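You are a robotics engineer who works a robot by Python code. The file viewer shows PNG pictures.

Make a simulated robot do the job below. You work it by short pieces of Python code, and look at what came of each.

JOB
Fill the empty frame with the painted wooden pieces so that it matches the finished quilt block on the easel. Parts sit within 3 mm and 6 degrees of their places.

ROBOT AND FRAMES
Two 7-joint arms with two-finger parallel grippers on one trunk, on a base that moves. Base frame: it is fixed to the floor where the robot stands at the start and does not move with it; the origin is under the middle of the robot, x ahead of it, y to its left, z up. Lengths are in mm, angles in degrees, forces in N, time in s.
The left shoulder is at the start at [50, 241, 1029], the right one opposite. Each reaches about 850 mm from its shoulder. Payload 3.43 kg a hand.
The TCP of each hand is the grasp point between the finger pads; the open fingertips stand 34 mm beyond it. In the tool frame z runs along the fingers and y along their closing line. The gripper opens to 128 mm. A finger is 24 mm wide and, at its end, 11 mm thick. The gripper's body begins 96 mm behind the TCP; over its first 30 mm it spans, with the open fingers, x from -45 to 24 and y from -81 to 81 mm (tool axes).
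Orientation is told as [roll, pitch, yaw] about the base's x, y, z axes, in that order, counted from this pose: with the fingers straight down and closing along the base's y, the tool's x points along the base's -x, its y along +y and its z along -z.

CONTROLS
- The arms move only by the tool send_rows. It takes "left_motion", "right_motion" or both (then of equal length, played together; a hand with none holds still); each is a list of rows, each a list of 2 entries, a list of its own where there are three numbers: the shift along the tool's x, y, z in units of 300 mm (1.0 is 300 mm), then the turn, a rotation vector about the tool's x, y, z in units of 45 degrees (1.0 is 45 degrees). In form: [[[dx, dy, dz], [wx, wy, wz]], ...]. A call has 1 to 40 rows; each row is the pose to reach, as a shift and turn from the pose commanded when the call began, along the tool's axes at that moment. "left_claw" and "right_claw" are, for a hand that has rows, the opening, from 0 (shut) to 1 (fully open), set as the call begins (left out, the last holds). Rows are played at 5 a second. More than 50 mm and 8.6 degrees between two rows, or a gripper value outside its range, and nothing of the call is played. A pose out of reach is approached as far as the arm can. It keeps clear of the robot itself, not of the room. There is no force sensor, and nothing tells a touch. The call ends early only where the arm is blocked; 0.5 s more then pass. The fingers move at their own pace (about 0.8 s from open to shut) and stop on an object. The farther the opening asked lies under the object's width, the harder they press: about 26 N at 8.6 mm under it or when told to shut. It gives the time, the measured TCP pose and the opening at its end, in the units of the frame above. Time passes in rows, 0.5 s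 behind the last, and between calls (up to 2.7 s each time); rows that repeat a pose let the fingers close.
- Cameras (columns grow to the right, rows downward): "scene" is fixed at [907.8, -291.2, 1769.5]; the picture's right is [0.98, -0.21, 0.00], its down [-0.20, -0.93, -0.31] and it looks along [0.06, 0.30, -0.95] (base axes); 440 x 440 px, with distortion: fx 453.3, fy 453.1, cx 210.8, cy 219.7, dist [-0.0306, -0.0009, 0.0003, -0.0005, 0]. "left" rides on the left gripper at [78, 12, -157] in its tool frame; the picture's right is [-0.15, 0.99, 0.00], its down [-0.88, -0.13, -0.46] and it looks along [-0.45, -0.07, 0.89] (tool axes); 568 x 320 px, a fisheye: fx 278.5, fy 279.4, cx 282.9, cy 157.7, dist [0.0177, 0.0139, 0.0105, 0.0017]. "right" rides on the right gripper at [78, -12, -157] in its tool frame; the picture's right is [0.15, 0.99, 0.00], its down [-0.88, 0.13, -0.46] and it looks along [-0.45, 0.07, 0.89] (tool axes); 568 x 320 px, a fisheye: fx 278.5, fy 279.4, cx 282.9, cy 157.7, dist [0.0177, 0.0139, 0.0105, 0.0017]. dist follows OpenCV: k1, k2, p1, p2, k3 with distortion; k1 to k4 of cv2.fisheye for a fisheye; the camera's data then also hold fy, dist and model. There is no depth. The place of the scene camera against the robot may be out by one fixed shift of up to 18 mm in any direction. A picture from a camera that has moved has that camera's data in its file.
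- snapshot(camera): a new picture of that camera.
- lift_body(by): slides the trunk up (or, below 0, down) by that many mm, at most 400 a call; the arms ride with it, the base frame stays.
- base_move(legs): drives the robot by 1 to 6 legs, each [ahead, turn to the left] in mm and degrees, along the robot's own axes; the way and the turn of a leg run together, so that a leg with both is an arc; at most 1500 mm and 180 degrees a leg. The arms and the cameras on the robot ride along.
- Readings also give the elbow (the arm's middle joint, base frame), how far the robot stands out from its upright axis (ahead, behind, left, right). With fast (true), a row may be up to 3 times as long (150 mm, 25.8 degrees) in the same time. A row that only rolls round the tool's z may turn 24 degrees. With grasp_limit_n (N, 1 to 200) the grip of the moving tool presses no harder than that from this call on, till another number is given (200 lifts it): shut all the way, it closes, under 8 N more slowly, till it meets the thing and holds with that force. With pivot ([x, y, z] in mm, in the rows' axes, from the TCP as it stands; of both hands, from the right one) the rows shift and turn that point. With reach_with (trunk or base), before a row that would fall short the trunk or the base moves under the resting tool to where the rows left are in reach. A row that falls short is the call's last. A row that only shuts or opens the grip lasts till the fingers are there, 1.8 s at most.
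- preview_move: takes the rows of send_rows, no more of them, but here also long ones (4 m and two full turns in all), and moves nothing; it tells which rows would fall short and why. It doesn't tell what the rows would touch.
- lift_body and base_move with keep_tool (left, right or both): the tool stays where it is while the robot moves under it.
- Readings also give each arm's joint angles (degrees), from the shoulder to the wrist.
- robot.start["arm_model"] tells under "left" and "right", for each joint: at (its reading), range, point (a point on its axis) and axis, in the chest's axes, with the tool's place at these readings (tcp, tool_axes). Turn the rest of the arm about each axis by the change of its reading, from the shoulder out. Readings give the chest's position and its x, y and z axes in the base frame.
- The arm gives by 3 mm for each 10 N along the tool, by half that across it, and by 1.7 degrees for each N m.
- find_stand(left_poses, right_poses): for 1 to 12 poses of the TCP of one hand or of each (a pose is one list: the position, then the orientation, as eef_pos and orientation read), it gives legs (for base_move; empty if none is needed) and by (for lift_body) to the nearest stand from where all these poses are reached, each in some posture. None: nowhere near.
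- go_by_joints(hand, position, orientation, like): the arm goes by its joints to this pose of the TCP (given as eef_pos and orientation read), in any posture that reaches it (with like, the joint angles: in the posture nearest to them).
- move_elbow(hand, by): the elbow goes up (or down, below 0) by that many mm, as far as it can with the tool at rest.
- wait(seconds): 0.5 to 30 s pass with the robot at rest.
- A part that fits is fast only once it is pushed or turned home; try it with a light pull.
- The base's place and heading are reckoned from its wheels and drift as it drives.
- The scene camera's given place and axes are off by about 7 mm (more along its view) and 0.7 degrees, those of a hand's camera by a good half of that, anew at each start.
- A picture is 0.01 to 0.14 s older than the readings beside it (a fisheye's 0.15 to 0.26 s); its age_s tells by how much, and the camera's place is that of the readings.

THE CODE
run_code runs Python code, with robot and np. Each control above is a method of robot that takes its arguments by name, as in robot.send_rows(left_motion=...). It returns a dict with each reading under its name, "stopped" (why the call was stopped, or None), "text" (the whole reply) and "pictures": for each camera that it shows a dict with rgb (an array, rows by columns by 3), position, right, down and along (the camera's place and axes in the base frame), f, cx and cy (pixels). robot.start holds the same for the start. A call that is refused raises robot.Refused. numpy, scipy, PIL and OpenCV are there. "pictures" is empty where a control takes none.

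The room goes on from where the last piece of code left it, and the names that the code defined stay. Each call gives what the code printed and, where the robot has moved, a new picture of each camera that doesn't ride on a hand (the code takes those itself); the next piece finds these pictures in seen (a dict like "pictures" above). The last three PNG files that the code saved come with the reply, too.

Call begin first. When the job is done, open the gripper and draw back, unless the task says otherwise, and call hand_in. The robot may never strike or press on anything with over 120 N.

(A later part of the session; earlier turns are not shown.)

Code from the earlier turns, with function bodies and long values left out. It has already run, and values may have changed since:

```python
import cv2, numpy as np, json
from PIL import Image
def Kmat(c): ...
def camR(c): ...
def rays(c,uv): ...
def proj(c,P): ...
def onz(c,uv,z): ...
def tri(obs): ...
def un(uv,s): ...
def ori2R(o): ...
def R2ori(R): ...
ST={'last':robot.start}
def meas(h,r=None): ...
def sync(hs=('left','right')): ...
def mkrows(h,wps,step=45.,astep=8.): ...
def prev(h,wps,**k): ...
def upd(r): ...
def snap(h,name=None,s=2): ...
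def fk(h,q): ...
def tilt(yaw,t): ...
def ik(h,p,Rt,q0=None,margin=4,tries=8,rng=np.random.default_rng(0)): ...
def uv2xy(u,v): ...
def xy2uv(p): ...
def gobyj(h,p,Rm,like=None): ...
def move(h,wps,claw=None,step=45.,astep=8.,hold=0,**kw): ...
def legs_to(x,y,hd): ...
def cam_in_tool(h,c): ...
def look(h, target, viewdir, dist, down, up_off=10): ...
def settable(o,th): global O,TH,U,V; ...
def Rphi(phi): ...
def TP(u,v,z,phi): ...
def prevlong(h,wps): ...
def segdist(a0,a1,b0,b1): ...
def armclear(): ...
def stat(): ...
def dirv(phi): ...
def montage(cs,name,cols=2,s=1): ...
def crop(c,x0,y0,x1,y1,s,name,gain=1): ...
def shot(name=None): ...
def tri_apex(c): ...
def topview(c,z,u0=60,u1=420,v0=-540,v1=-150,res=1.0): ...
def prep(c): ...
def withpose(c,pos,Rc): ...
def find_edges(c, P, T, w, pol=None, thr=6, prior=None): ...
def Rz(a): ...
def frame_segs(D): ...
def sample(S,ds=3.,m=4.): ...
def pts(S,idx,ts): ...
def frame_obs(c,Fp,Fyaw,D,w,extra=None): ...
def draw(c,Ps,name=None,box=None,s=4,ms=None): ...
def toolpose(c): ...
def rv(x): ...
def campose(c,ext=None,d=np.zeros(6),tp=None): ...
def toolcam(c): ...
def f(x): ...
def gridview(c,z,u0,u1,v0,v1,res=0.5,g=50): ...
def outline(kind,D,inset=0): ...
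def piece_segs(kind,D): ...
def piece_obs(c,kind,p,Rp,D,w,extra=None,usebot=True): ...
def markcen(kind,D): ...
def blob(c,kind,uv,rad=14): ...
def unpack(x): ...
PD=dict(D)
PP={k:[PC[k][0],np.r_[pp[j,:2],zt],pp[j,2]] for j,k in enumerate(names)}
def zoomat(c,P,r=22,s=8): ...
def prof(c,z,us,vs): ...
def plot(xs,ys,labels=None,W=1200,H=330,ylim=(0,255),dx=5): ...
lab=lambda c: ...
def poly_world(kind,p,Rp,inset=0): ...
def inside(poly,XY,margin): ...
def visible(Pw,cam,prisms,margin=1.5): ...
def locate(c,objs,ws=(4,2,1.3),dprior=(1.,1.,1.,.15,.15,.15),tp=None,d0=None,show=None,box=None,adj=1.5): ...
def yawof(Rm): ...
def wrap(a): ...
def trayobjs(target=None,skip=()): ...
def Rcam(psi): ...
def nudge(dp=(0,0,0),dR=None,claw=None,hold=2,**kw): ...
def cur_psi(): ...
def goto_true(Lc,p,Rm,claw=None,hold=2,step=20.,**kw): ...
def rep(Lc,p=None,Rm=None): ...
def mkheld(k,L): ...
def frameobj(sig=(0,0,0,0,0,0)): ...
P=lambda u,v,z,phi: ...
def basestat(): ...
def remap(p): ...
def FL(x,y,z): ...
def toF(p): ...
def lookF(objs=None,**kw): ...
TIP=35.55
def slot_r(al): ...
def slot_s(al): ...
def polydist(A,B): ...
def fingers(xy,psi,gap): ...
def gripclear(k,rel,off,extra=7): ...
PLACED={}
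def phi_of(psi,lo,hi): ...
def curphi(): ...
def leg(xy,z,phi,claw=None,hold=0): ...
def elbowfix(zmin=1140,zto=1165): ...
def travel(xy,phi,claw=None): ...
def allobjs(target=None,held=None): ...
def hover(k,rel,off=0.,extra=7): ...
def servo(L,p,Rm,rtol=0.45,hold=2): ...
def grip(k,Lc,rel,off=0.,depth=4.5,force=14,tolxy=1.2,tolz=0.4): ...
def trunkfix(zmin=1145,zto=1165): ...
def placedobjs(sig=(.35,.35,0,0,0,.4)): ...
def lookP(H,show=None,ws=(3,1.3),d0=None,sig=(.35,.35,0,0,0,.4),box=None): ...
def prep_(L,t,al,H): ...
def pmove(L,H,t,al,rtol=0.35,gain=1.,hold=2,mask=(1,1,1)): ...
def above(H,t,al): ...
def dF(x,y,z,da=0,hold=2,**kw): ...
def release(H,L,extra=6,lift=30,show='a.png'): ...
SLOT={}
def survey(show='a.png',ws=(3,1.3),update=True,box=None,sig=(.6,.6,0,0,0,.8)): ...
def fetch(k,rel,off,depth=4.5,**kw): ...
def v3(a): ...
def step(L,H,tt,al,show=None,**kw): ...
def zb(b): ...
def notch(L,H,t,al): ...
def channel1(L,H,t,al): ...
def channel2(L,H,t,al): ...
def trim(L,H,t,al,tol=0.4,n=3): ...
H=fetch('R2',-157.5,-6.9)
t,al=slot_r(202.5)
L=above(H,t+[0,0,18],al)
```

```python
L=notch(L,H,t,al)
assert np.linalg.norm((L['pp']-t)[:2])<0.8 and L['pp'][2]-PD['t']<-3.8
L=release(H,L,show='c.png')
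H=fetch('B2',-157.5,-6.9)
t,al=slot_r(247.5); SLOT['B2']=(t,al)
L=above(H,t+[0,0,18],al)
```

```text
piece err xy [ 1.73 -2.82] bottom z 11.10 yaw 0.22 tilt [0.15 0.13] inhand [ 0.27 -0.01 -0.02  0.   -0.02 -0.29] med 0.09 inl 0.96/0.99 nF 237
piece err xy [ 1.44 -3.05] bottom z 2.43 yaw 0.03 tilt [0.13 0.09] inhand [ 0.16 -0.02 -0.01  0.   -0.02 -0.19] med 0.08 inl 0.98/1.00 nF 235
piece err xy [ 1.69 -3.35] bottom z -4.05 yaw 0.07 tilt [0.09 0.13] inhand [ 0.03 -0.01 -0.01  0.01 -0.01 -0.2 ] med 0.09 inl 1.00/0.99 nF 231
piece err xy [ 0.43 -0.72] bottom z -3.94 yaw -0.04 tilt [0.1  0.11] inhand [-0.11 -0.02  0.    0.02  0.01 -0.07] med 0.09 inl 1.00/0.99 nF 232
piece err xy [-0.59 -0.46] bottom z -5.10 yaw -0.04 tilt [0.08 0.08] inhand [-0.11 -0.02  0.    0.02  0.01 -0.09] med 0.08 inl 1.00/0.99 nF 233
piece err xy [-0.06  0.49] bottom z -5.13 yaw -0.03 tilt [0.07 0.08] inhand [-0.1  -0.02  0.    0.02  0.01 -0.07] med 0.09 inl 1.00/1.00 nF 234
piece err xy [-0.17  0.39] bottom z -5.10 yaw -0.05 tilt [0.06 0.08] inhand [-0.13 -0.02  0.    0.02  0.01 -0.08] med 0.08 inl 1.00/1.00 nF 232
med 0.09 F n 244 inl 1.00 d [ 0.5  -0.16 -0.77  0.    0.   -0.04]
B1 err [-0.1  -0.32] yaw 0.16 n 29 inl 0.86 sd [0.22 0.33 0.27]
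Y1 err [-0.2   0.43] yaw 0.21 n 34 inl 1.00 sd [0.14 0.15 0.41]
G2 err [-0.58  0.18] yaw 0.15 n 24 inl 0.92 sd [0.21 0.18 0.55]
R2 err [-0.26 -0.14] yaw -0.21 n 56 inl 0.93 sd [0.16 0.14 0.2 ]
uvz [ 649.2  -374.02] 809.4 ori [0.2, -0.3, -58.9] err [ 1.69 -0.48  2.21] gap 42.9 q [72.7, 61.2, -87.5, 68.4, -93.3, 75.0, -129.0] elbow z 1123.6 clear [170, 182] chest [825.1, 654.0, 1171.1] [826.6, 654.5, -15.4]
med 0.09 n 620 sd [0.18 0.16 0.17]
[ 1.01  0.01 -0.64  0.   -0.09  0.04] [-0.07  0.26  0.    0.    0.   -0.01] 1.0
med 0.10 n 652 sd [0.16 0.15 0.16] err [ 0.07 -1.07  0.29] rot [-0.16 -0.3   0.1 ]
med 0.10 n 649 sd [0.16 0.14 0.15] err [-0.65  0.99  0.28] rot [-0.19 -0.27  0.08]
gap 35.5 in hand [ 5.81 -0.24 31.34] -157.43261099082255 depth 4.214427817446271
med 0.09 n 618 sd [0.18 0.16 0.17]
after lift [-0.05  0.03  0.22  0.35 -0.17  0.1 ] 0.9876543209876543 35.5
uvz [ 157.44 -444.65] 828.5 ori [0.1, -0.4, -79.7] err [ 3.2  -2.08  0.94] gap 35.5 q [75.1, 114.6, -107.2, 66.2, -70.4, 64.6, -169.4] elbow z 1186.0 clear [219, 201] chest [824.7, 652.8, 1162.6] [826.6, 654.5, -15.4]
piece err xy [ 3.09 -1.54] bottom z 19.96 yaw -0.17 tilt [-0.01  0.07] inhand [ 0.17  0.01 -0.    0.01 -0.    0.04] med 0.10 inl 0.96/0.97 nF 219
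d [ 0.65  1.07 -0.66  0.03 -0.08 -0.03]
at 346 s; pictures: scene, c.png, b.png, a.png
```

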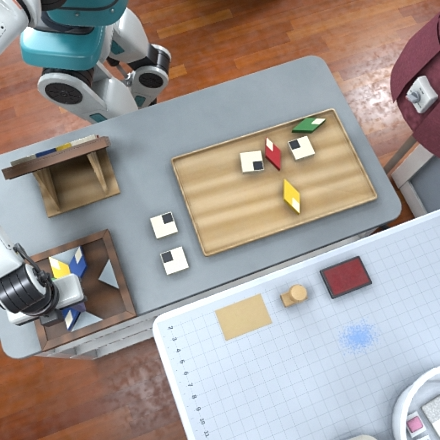

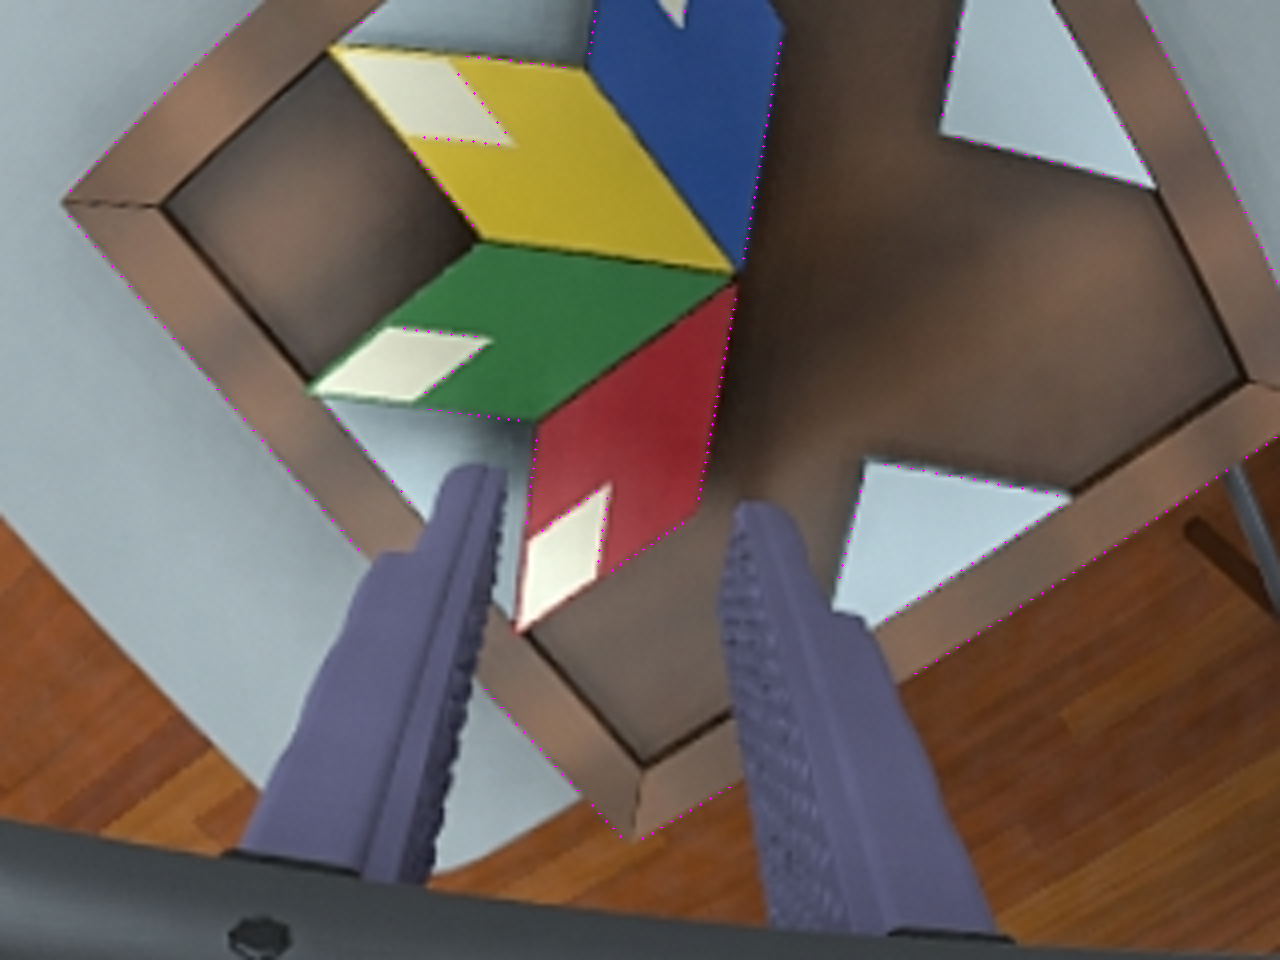

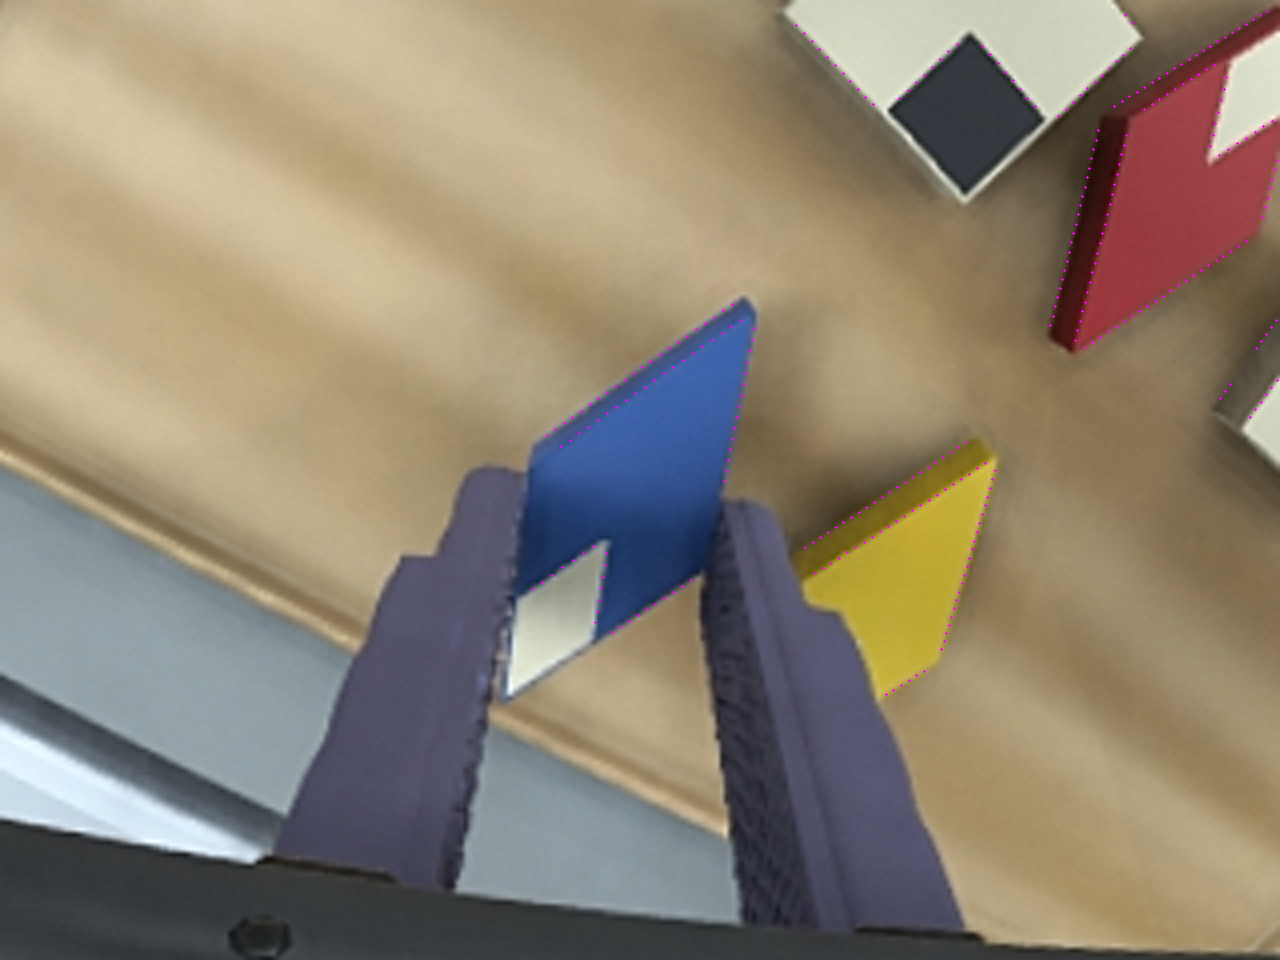

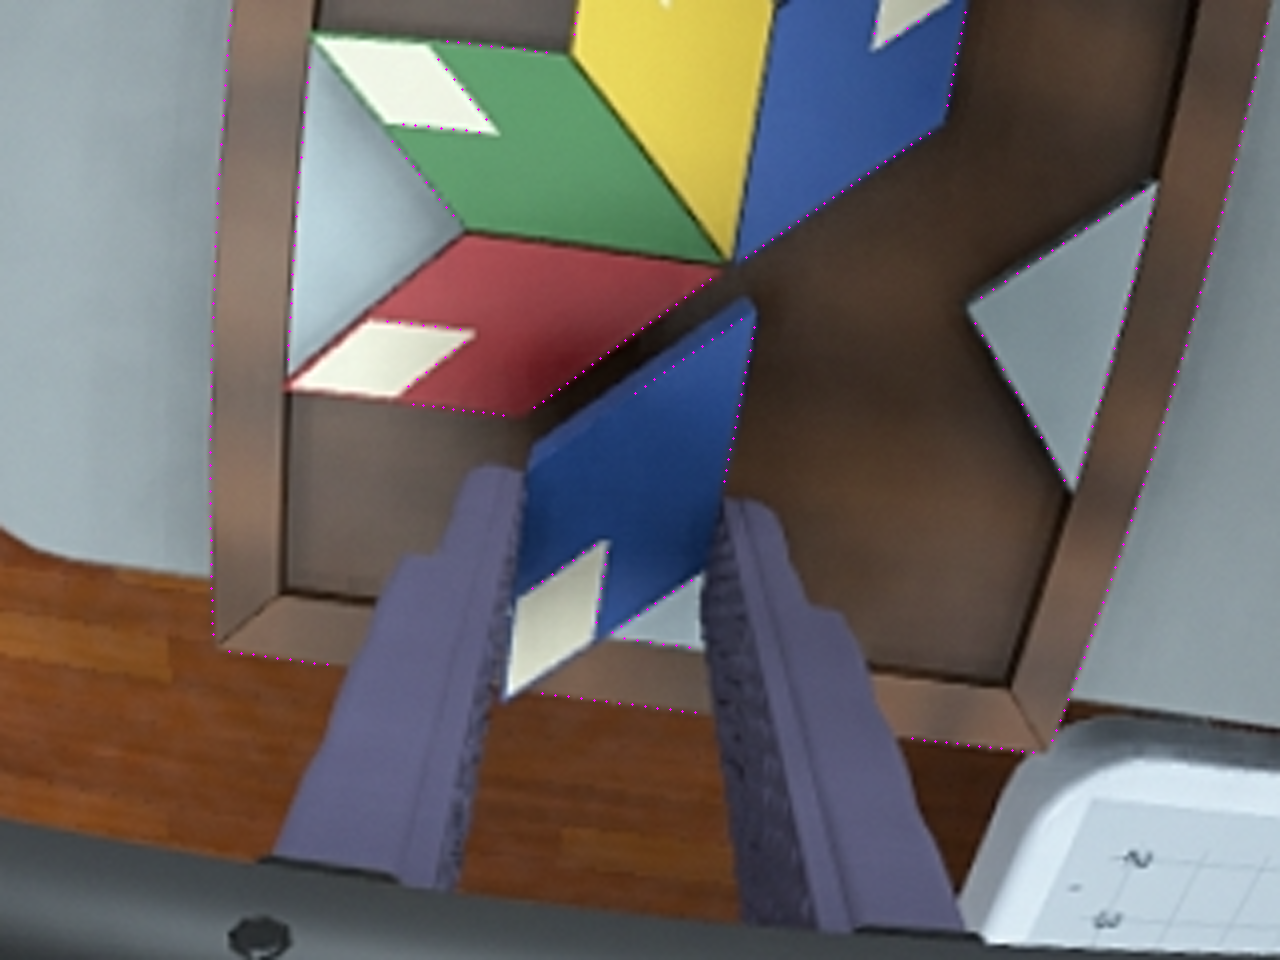

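```python
L=channel1(L,H,t,al)
e=L['pp']-t; assert e@v3(al+67.5)<0.15
L=channel2(L,H,t,al)
L=trim(L,H,t,al)
for kk in PLACED: print(kk,L['o'][kk]['e'])
stat()
```

```text
piece err xy [ 1.39 -0.9 ] bottom z 10.91 yaw -0.21 tilt [-0.05 -0.  ] inhand [ 0.13 -0.01 -0.01  0.01 -0.01  0.03] med 0.11 inl 1.00/0.99 nF 222
piece err xy [ 1.94 -1.47] bottom z 2.35 yaw -0.12 tilt [-0.03 -0.07] inhand [ 0.09 -0.02 -0.01  0.   -0.01  0.01] med 0.10 inl 1.00/0.99 nF 224
piece err xy [0.92 0.2 ] bottom z 1.91 yaw -0.15 tilt [-0.04 -0.01] inhand [ 0.11 -0.01 -0.01  0.   -0.01  0.03] med 0.10 inl 1.00/0.99 nF 225
  n2 0.51 e2 -0.79
piece err xy [0.42 0.12] bottom z 1.82 yaw -0.16 tilt [-0.01  0.02] inhand [ 0.12 -0.01 -0.01  0.   -0.01  0.01] med 0.11 inl 1.00/0.99 nF 225
  n2 0.21 e2 -0.38
piece err xy [0.23 1.16] bottom z 1.72 yaw -0.09 tilt [0.01 0.02] inhand [ 0.08 -0.   -0.01  0.01 -0.01 -0.01] med 0.11 inl 1.00/0.97 nF 225
  n2 -0.66 e2 -0.98
piece err xy [-0.16  0.8 ] bottom z -1.61 yaw -0.08 tilt [-0.07  0.04] inhand [ 0.13 -0.01 -0.02 -0.   -0.02 -0.03] med 0.11 inl 0.84/1.00 nF 226
piece err xy [-0.07  0.66] bottom z -4.76 yaw -0.16 tilt [ 0.02 -0.06] inhand [-0.03 -0.02  0.    0.01  0.01  0.04] med 0.11 inl 1.00/0.98 nF 226
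  n2 -0.52 e2 -0.41
piece err xy [-0.82 -0.02] bottom z -5.42 yaw -0.13 tilt [-0.07 -0.04] inhand [-0.02 -0.01  0.    0.01  0.01  0.04] med 0.11 inl 1.00/0.99 nF 229
piece err xy [-0.42  0.33] bottom z -5.54 yaw -0.15 tilt [0.01 0.04] inhand [-0.06 -0.03  0.    0.01  0.    0.05] med 0.10 inl 1.00/0.99 nF 227
piece err xy [-0.33  0.34] bottom z -4.72 yaw -0.16 tilt [ 0.02 -0.01] inhand [-0.02 -0.02  0.    0.01  0.01  0.04] med 0.10 inl 1.00/1.00 nF 227
B1 [-0.11  0.17  0.    0.    0.   -0.31]
Y1 [0.06 0.01 0.   0.   0.   0.01]
G2 [-0.01 -0.15  0.    0.    0.   -0.13]
R2 [-0.12  0.16  0.    0.    0.   -0.04]
uvz [ 154.39 -441.93] 803.5 ori [0.0, -0.5, -79.7] err [ 2.17 -1.31 -0.18] gap 35.5 q [76.8, 112.9, -113.3, 64.5, -67.8, 60.7, -170.9] elbow z 1178.9 clear [213, 191] chest [824.7, 652.8, 1162.6] [826.6, 654.6, -15.4]
at 353 s; pictures: scene, a.png, b.png
```

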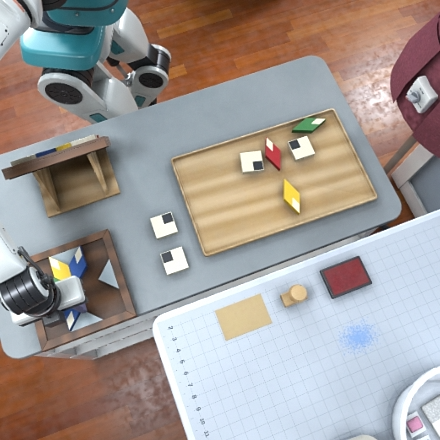

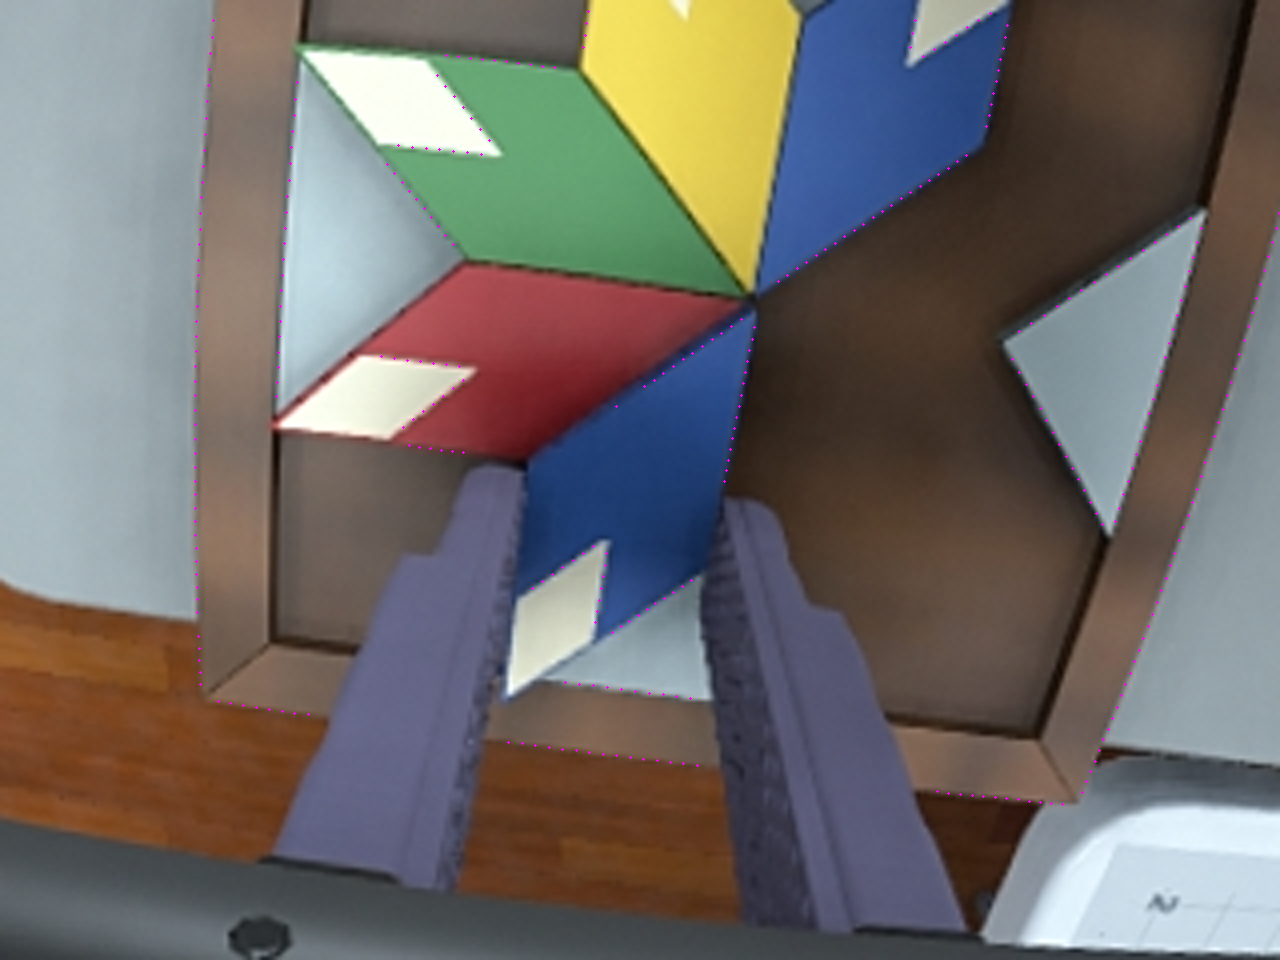

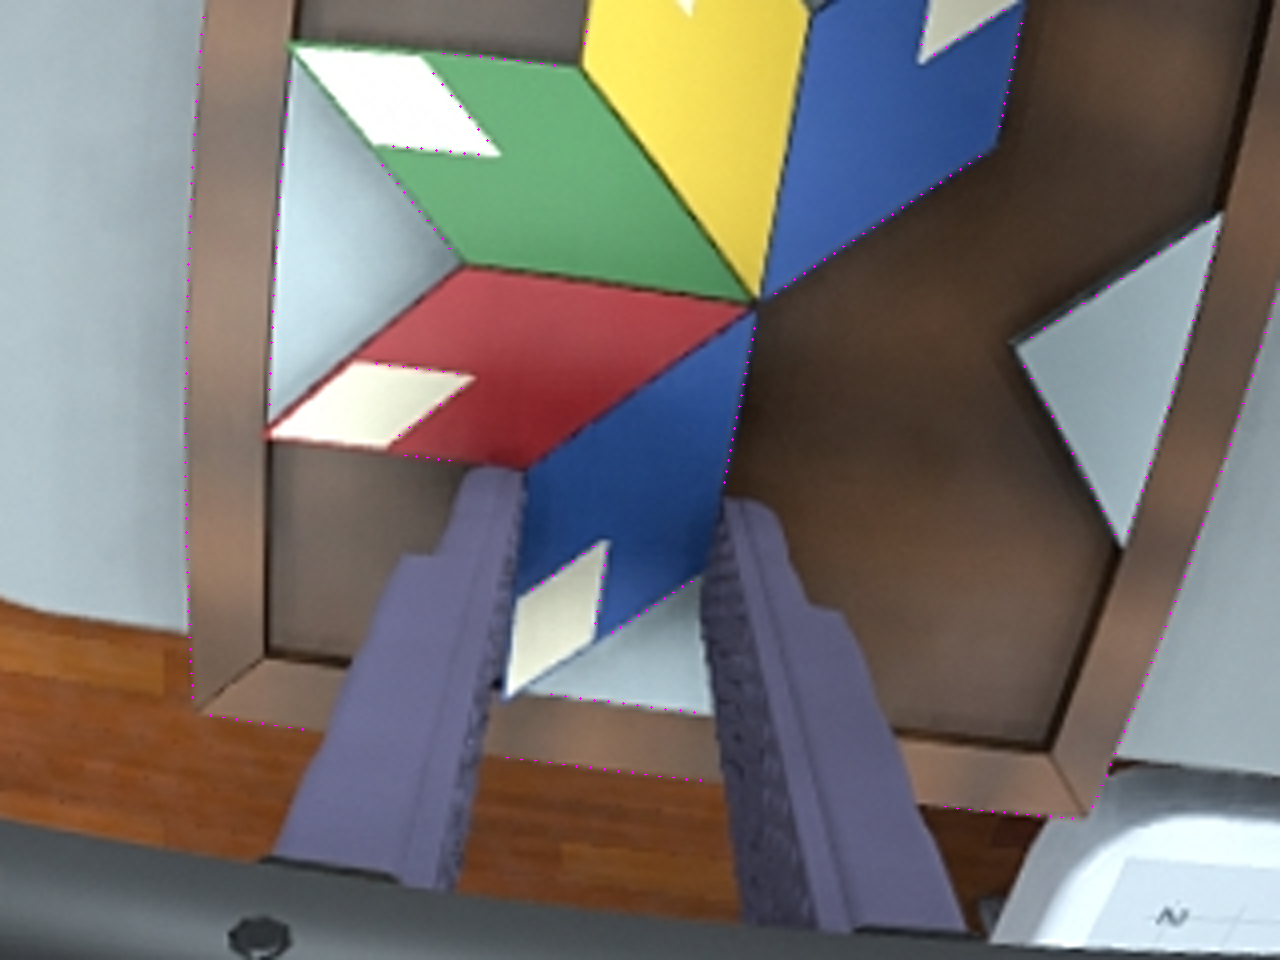

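```python
L=release(H,L,show='c.png')
H=fetch('Y2',-157.5,-7.2)
t,al=slot_r(292.5); SLOT['Y2']=(t,al)
L=above(H,t+[0,0,18],al)
```

```text
med 0.10 F n 232 inl 0.97 d [ 0.69  0.65 -1.23  0.04 -0.07 -0.01]
B1 err [-0.26 -0.05] yaw -0.23 n 43 inl 1.00 sd [0.12 0.17 0.19]
Y1 err [-0.16  0.3 ] yaw 0.19 n 6 inl 1.00 sd [0.19 0.38 0.75]
G2 err [-0.68  0.06] yaw -0.12 n 34 inl 1.00 sd [0.18 0.15 0.43]
R2 err [-0.27  0.07] yaw 0.17 n 24 inl 1.00 sd [0.23 0.17 0.53]
B2 err [-0.34 -0.1 ] yaw -0.33 n 56 inl 1.00 sd [0.1  0.17 0.19]
uvz [ 716.65 -377.4 ] 807.7 ori [0.0, -0.2, -59.1] err [ 2.85 -1.04  0.51] gap 42.4 q [85.0, 46.2, -109.0, 50.2, -78.0, 70.4, -133.6] elbow z 1137.8 clear [192, 211] chest [825.0, 653.4, 1165.9] [826.6, 654.5, -15.4]
med 0.11 n 371 sd [0.22 0.21 0.24]
[ 0.74  0.35 -0.33  0.08 -0.09  0.05] [-0.21 -0.01  0.    0.    0.   -0.12] 1.0
med 0.11 n 370 sd [0.21 0.19 0.23] err [-0.32 -0.15  0.4 ] rot [-0.08 -0.11 -0.04]
med 0.11 n 345 sd [0.21 0.19 0.22] err [ 0.75 -0.02  0.44] rot [-0.06 -0.16  0.02]
med 0.11 n 345 sd [0.21 0.19 0.22] err [-0.68  0.22 -0.75] rot [-0.06 -0.17 -0.02]
med 0.11 n 346 sd [0.21 0.19 0.22] err [-0.86  0.26  0.43] rot [-0.11 -0.2  -0.02]
med 0.12 n 344 sd [0.21 0.19 0.22] err [0.27 0.15 0.34] rot [-0.05 -0.15 -0.02]
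gap 35.2 in hand [ 8.06 -0.32 31.35] -157.52537997079185 depth 4.199695989544168
med 0.11 n 384 sd [0.22 0.21 0.26]
after lift [ 0.09 -0.04 -0.38  0.23 -0.28 -0.  ] 0.9882352941176471 35.2
uvz [ 198.96 -444.65] 827.4 ori [0.2, -0.2, -34.6] err [ 2.3  -2.27 -0.18] gap 35.2 q [91.7, 114.7, -110.7, 70.5, -84.0, 71.6, 154.3] elbow z 1155.8 clear [190, 180] chest [825.7, 653.1, 1165.7] [826.6, 654.6, -15.4]
piece err xy [ 3.06 -1.45] bottom z 19.69 yaw 0.15 tilt [ 0.01 -0.01] inhand [ 0.08  0.09 -0.    0.02  0.   -0.02] med 0.11 inl 1.00/0.97 nF 220
d [ 0.86 -0.44 -0.57  0.08  0.01 -0.02]
at 384 s; pictures: scene, c.png, b.png, a.png
```

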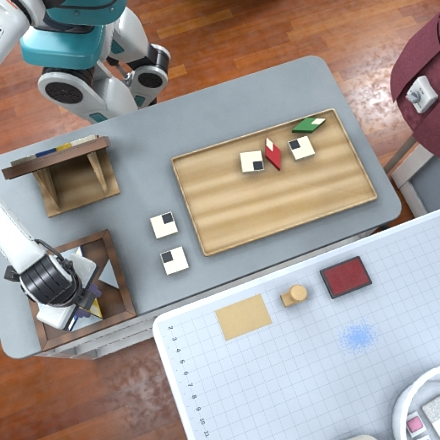

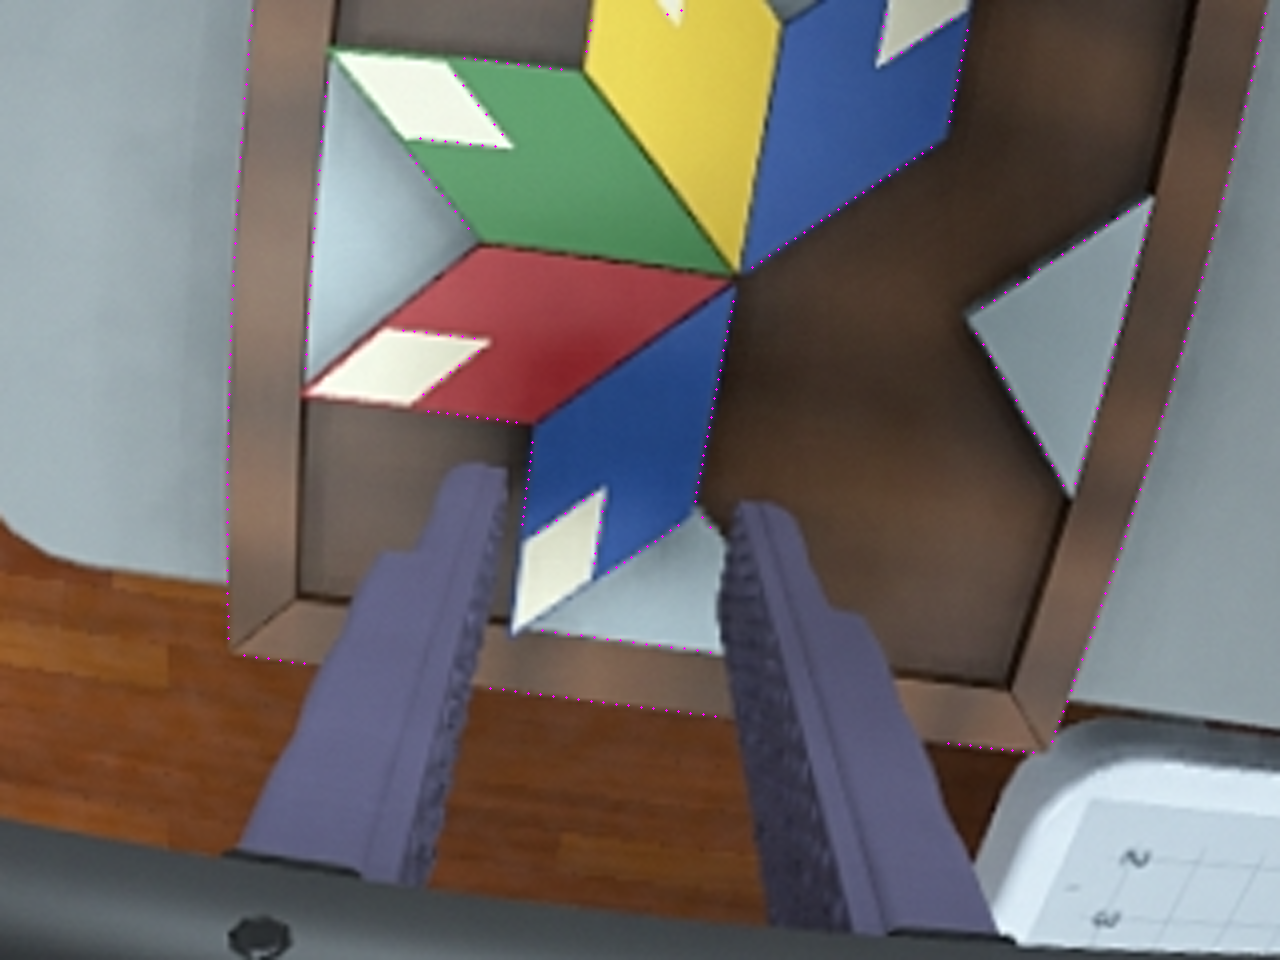

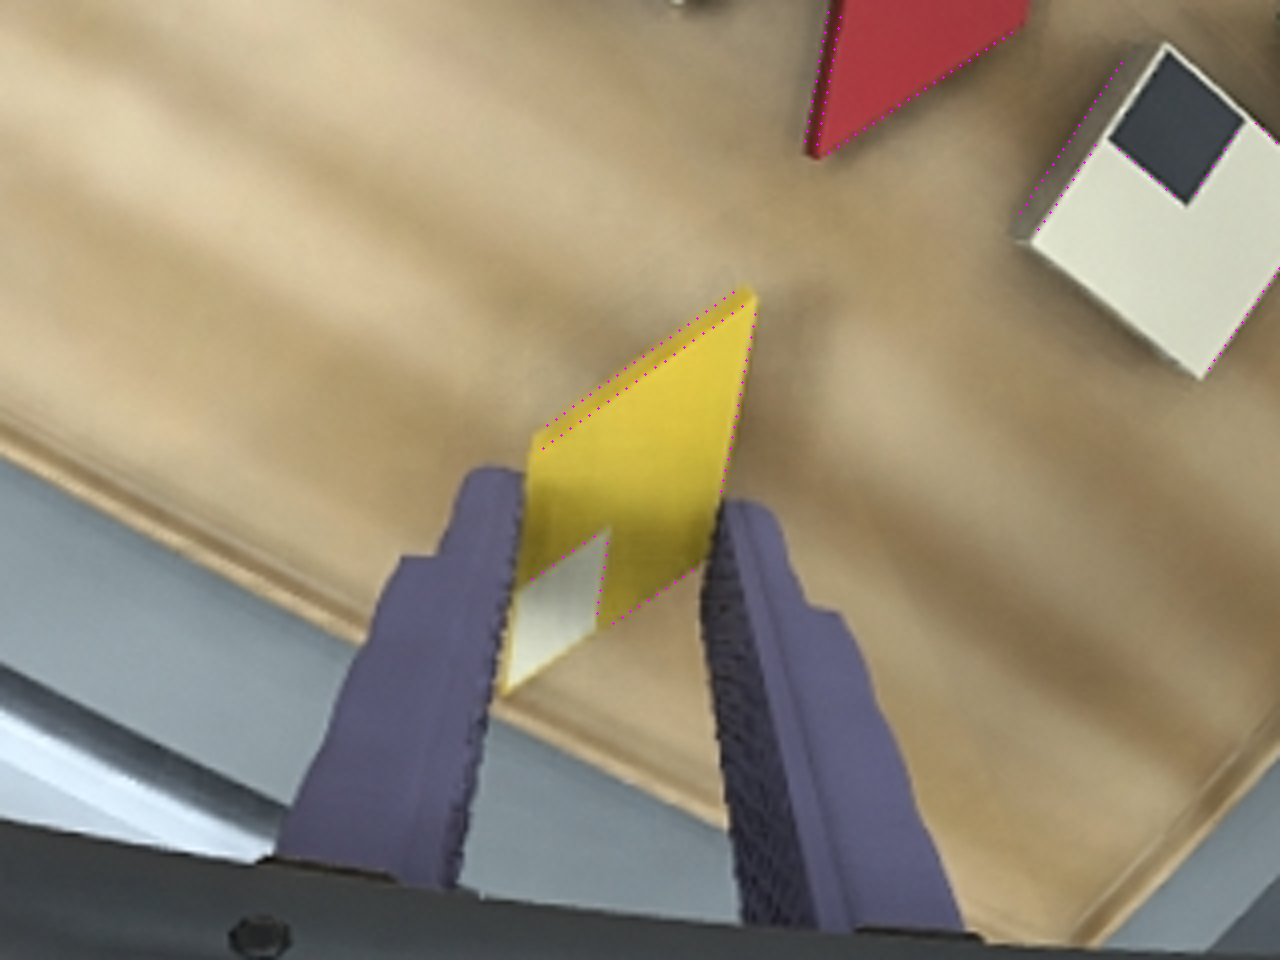

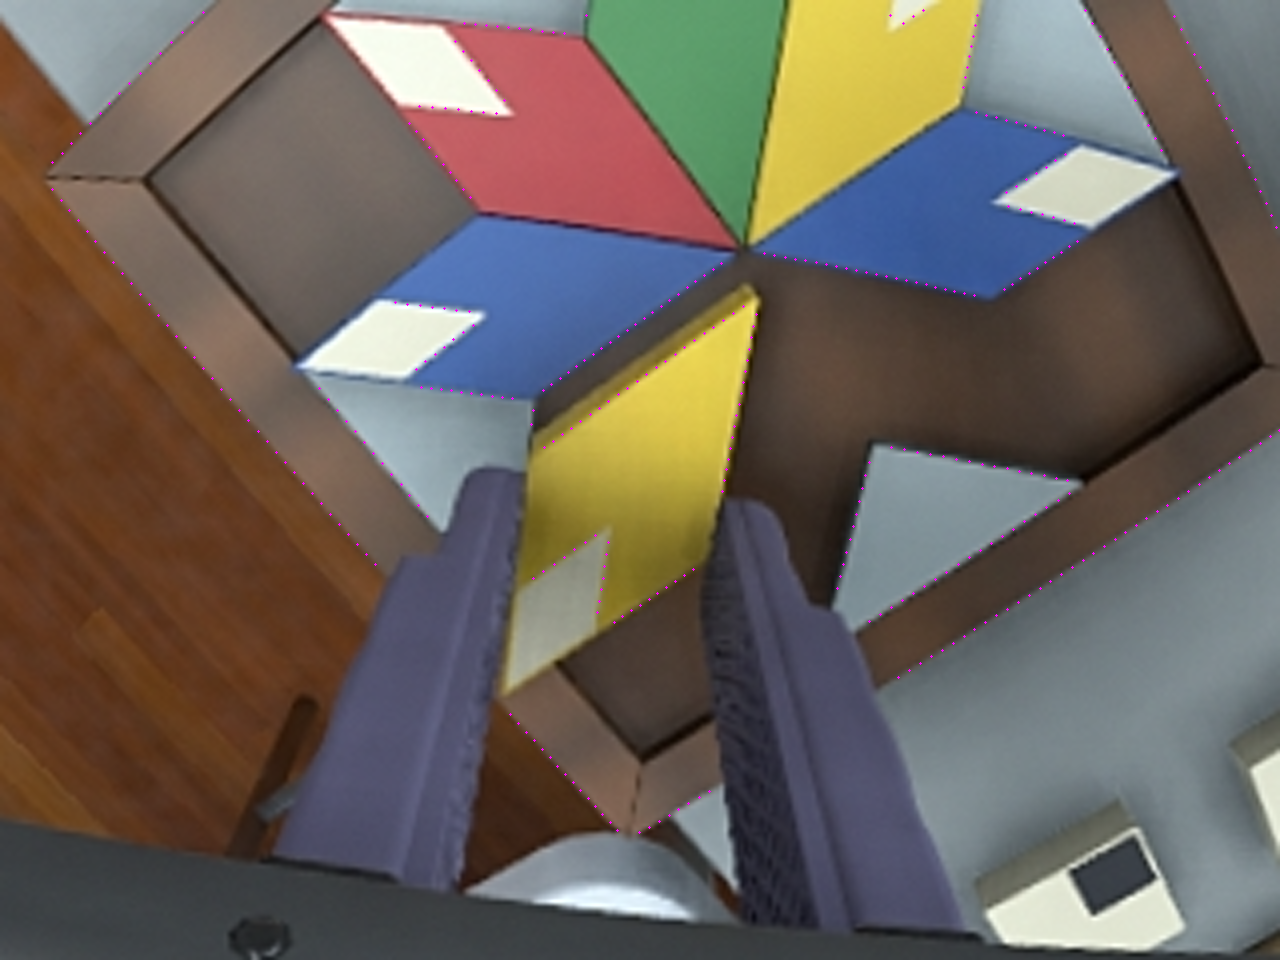

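```python
L=notch(L,H,t,al)
assert np.linalg.norm((L['pp']-t)[:2])<0.8 and L['pp'][2]-PD['t']<-3.8
L=release(H,L,show='c.png')
k='G1'; Lc=hover(k,-157.5,-6.9)
```

```text
piece err xy [1.4  1.58] bottom z 11.81 yaw 0.18 tilt [-0.01 -0.04] inhand [ 0.08  0.08 -0.    0.02  0.   -0.02] med 0.11 inl 1.00/0.98 nF 220
piece err xy [1.68 1.15] bottom z 11.16 yaw 0.20 tilt [-0.01 -0.05] inhand [ 0.09  0.1  -0.    0.02  0.   -0.04] med 0.12 inl 1.00/0.97 nF 218
piece err xy [3.12 1.19] bottom z 2.11 yaw 0.23 tilt [ 0.04 -0.08] inhand [ 0.06  0.1  -0.    0.02  0.   -0.06] med 0.11 inl 1.00/0.98 nF 213
piece err xy [2.59 1.65] bottom z -3.86 yaw 0.18 tilt [-0.01 -0.04] inhand [ 0.03  0.1  -0.    0.02  0.   -0.08] med 0.11 inl 1.00/0.97 nF 207
piece err xy [ 0.84 -0.14] bottom z -5.06 yaw 0.02 tilt [-0.   -0.09] inhand [-0.08  0.06  0.    0.02  0.01  0.05] med 0.11 inl 1.00/0.98 nF 210
piece err xy [0.19 0.2 ] bottom z -5.01 yaw 0.07 tilt [-0.   -0.06] inhand [-0.08  0.06  0.    0.02  0.01  0.06] med 0.11 inl 1.00/0.98 nF 211
med 0.11 F n 220 inl 0.98 d [ 0.82  0.18 -0.76  0.15  0.    0.07]
B1 err [-0.28  0.16] yaw 0.00 n 56 inl 0.88 sd [0.12 0.17 0.21]
Y1 err [-0.24  0.34] yaw 0.17 n 19 inl 1.00 sd [0.21 0.18 0.57]
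G2 err [-0.19  0.55] yaw -0.08 n 3 inl 1.00 sd [0.51 0.39 0.8 ]
R2 err [-0.22  0.29] yaw 0.38 n 40 inl 0.97 sd [0.17 0.16 0.23]
B2 err [-0.26 -0.1 ] yaw -0.40 n 24 inl 1.00 sd [0.18 0.2  0.5 ]
Y2 err [0.31 0.25] yaw 0.22 n 56 inl 1.00 sd [0.14 0.14 0.2 ]
uvz [ 839.99 -207.24] 807.4 ori [0.0, -0.2, 31.6] err [ 0.04 -0.79  0.21] gap 42.7 q [81.1, 27.4, -98.7, 53.8, -89.0, 74.9, 160.0] elbow z 1122.5 clear [214, 239] chest [825.2, 653.0, 1169.3] [826.6, 654.5, -15.4]
med 0.11 n 169 sd [0.34 0.31 0.36]
[ 1.71  1.71  0.4   0.06 -0.04  0.05] [-0.12  0.    0.    0.    0.   -0.02] 0.96
at 398 s; pictures: scene, c.png, a.png
```

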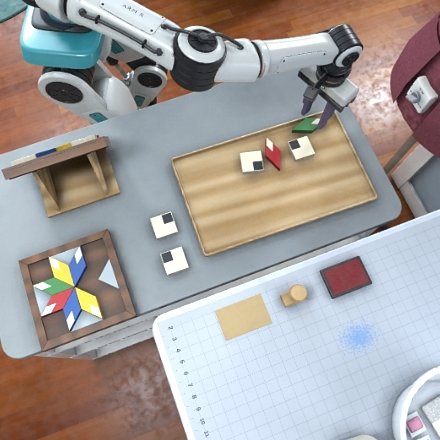

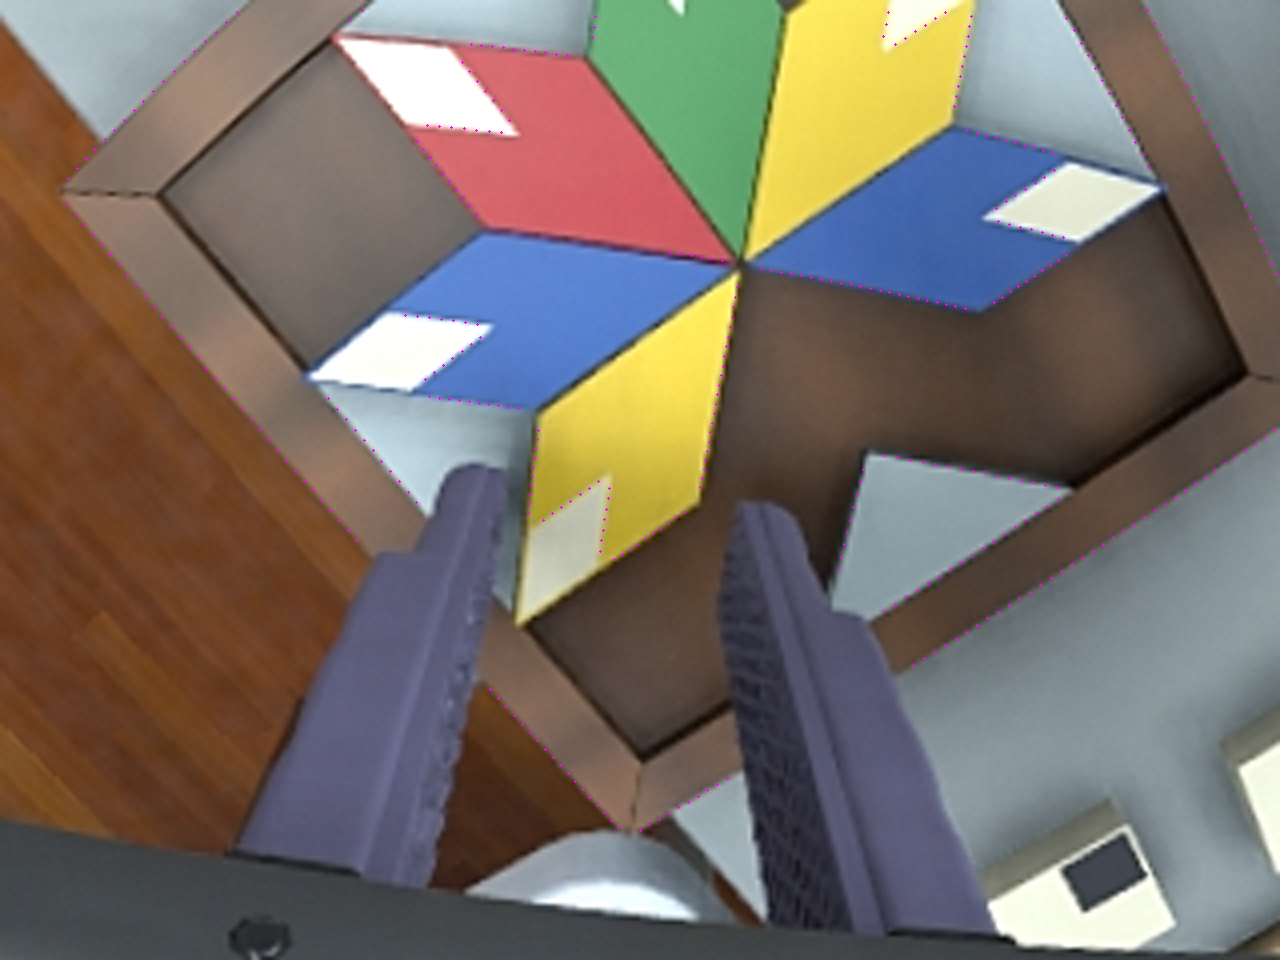

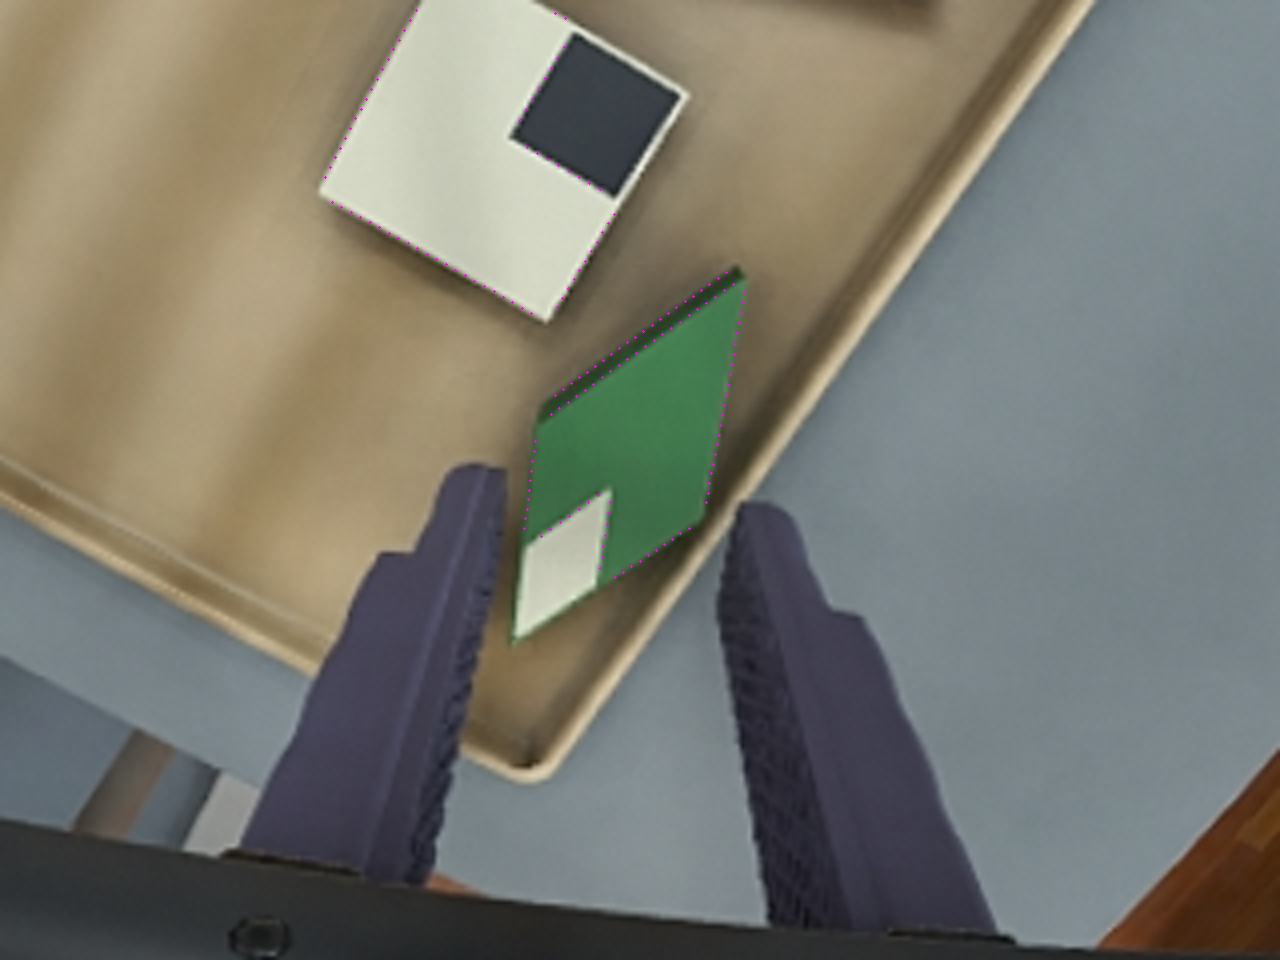

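```python
def grip(k,Lc,rel,off=0.,depth=4.5,force=14,tolxy=1.2,tolz=0.4):
    po=Lc['o'][k]; psi=yawof(po['R'])+rel; tgt=po['p']+np.r_[off*dirv(psi),TIP-depth]; Rm=Rcam(psi)
    assert po['inl']>0.8 and np.abs(po['e']).max()<3
    lk=lambda:locate(shot(),allobjs(k),ws=(3,1.3),dprior=(1.5,1.5,1.2,.15,.15,.2),d0=Lc['d'])
    t1=tgt+[0,0,depth+2.5]
    servo(Lc,t1,Rm,rtol=0.3); Lc=lk(); rep(Lc,t1,Rm)
    assert np.linalg.norm((Lc['tcp']-t1)[:2])<2.2
    for it in range(7):
        e=Lc['tcp']-tgt; g=np.array([.6,.6,.9 if it==0 else (.7 if e[2]>0 else .4)])
        servo(Lc,Lc['tcp']-g*e,Rm); Lc=lk(); rep(Lc,tgt,Rm); e=Lc['tcp']-tgt
        if np.linalg.norm(e[:2])<tolxy and abs(e[2])<tolz: break
    r=nudge(claw=0,hold=7,grasp_limit_n=force)
    L2=lk(); H=mkheld(k,L2); print('gap',r['right_finger_gap'],'in hand',H['p'],yawof(H['R']),'depth',TIP-H['p'][2])
    nudge([0,0,25],step=10,hold=3)
    L3=locate(shot(),allobjs(held=H),show='b.png'); rep(L3); o=L3['o'][k]; print('after lift',o['e'],o['inl'],ST['last']['right_finger_gap'])
    assert o['inl']>0.8
    del PP[k]
    H['sig']=np.array([.5,.5,.12,.15,.15,.6]); H['bot']=False
    return H
H=grip(k,Lc,-157.5,-6.9,depth=3.5,tolz=.3); trunkfix()
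t,al=slot_r(337.5); SLOT['G1']=(t,al)
L=above(H,t+[0,0,18],al)
```

```text
med 0.10 n 169 sd [0.32 0.29 0.33] err [ 0.91 -0.   -0.3 ] rot [ 0.05 -0.27 -0.14]
med 0.10 n 169 sd [0.32 0.29 0.31] err [ 0.74 -0.17  0.77] rot [ 0.07 -0.2  -0.13]
med 0.10 n 169 sd [0.32 0.29 0.31] err [ 0.75 -0.19  0.75] rot [ 0.08 -0.21 -0.12]
med 0.12 n 170 sd [0.32 0.29 0.3 ] err [-0.29 -0.47 -0.21] rot [ 0.03 -0.19 -0.12]
gap 35.7 in hand [ 6.7  -0.08 31.54] -157.45912741475638 depth 4.012289550762485
med 0.09 n 155 sd [0.32 0.3  0.43]
after lift [-0.42 -0.19  0.08  0.83  0.84 -0.06] 0.891566265060241 35.7
uvz [ 224.83 -411.68] 828.6 ori [-0.2, 0.0, 10.4] err [ 0.89 -0.88  0.84] gap 35.7 q [84.3, 118.7, -105.0, 83.8, -84.8, 70.2, 118.0] elbow z 1164.4 clear [201, 180] chest [825.5, 653.2, 1156.3] [826.6, 654.5, -15.4]
piece err xy [ 1.   -0.04] bottom z 19.70 yaw 0.07 tilt [0.22 0.09] inhand [-0.17 -0.11  0.01  0.03  0.02  0.11] med 0.09 inl 0.95/0.99 nF 188
d [-0.17  0.54 -0.78  0.09  0.09  0.07]
at 411 s; pictures: scene, b.png, a.png
```

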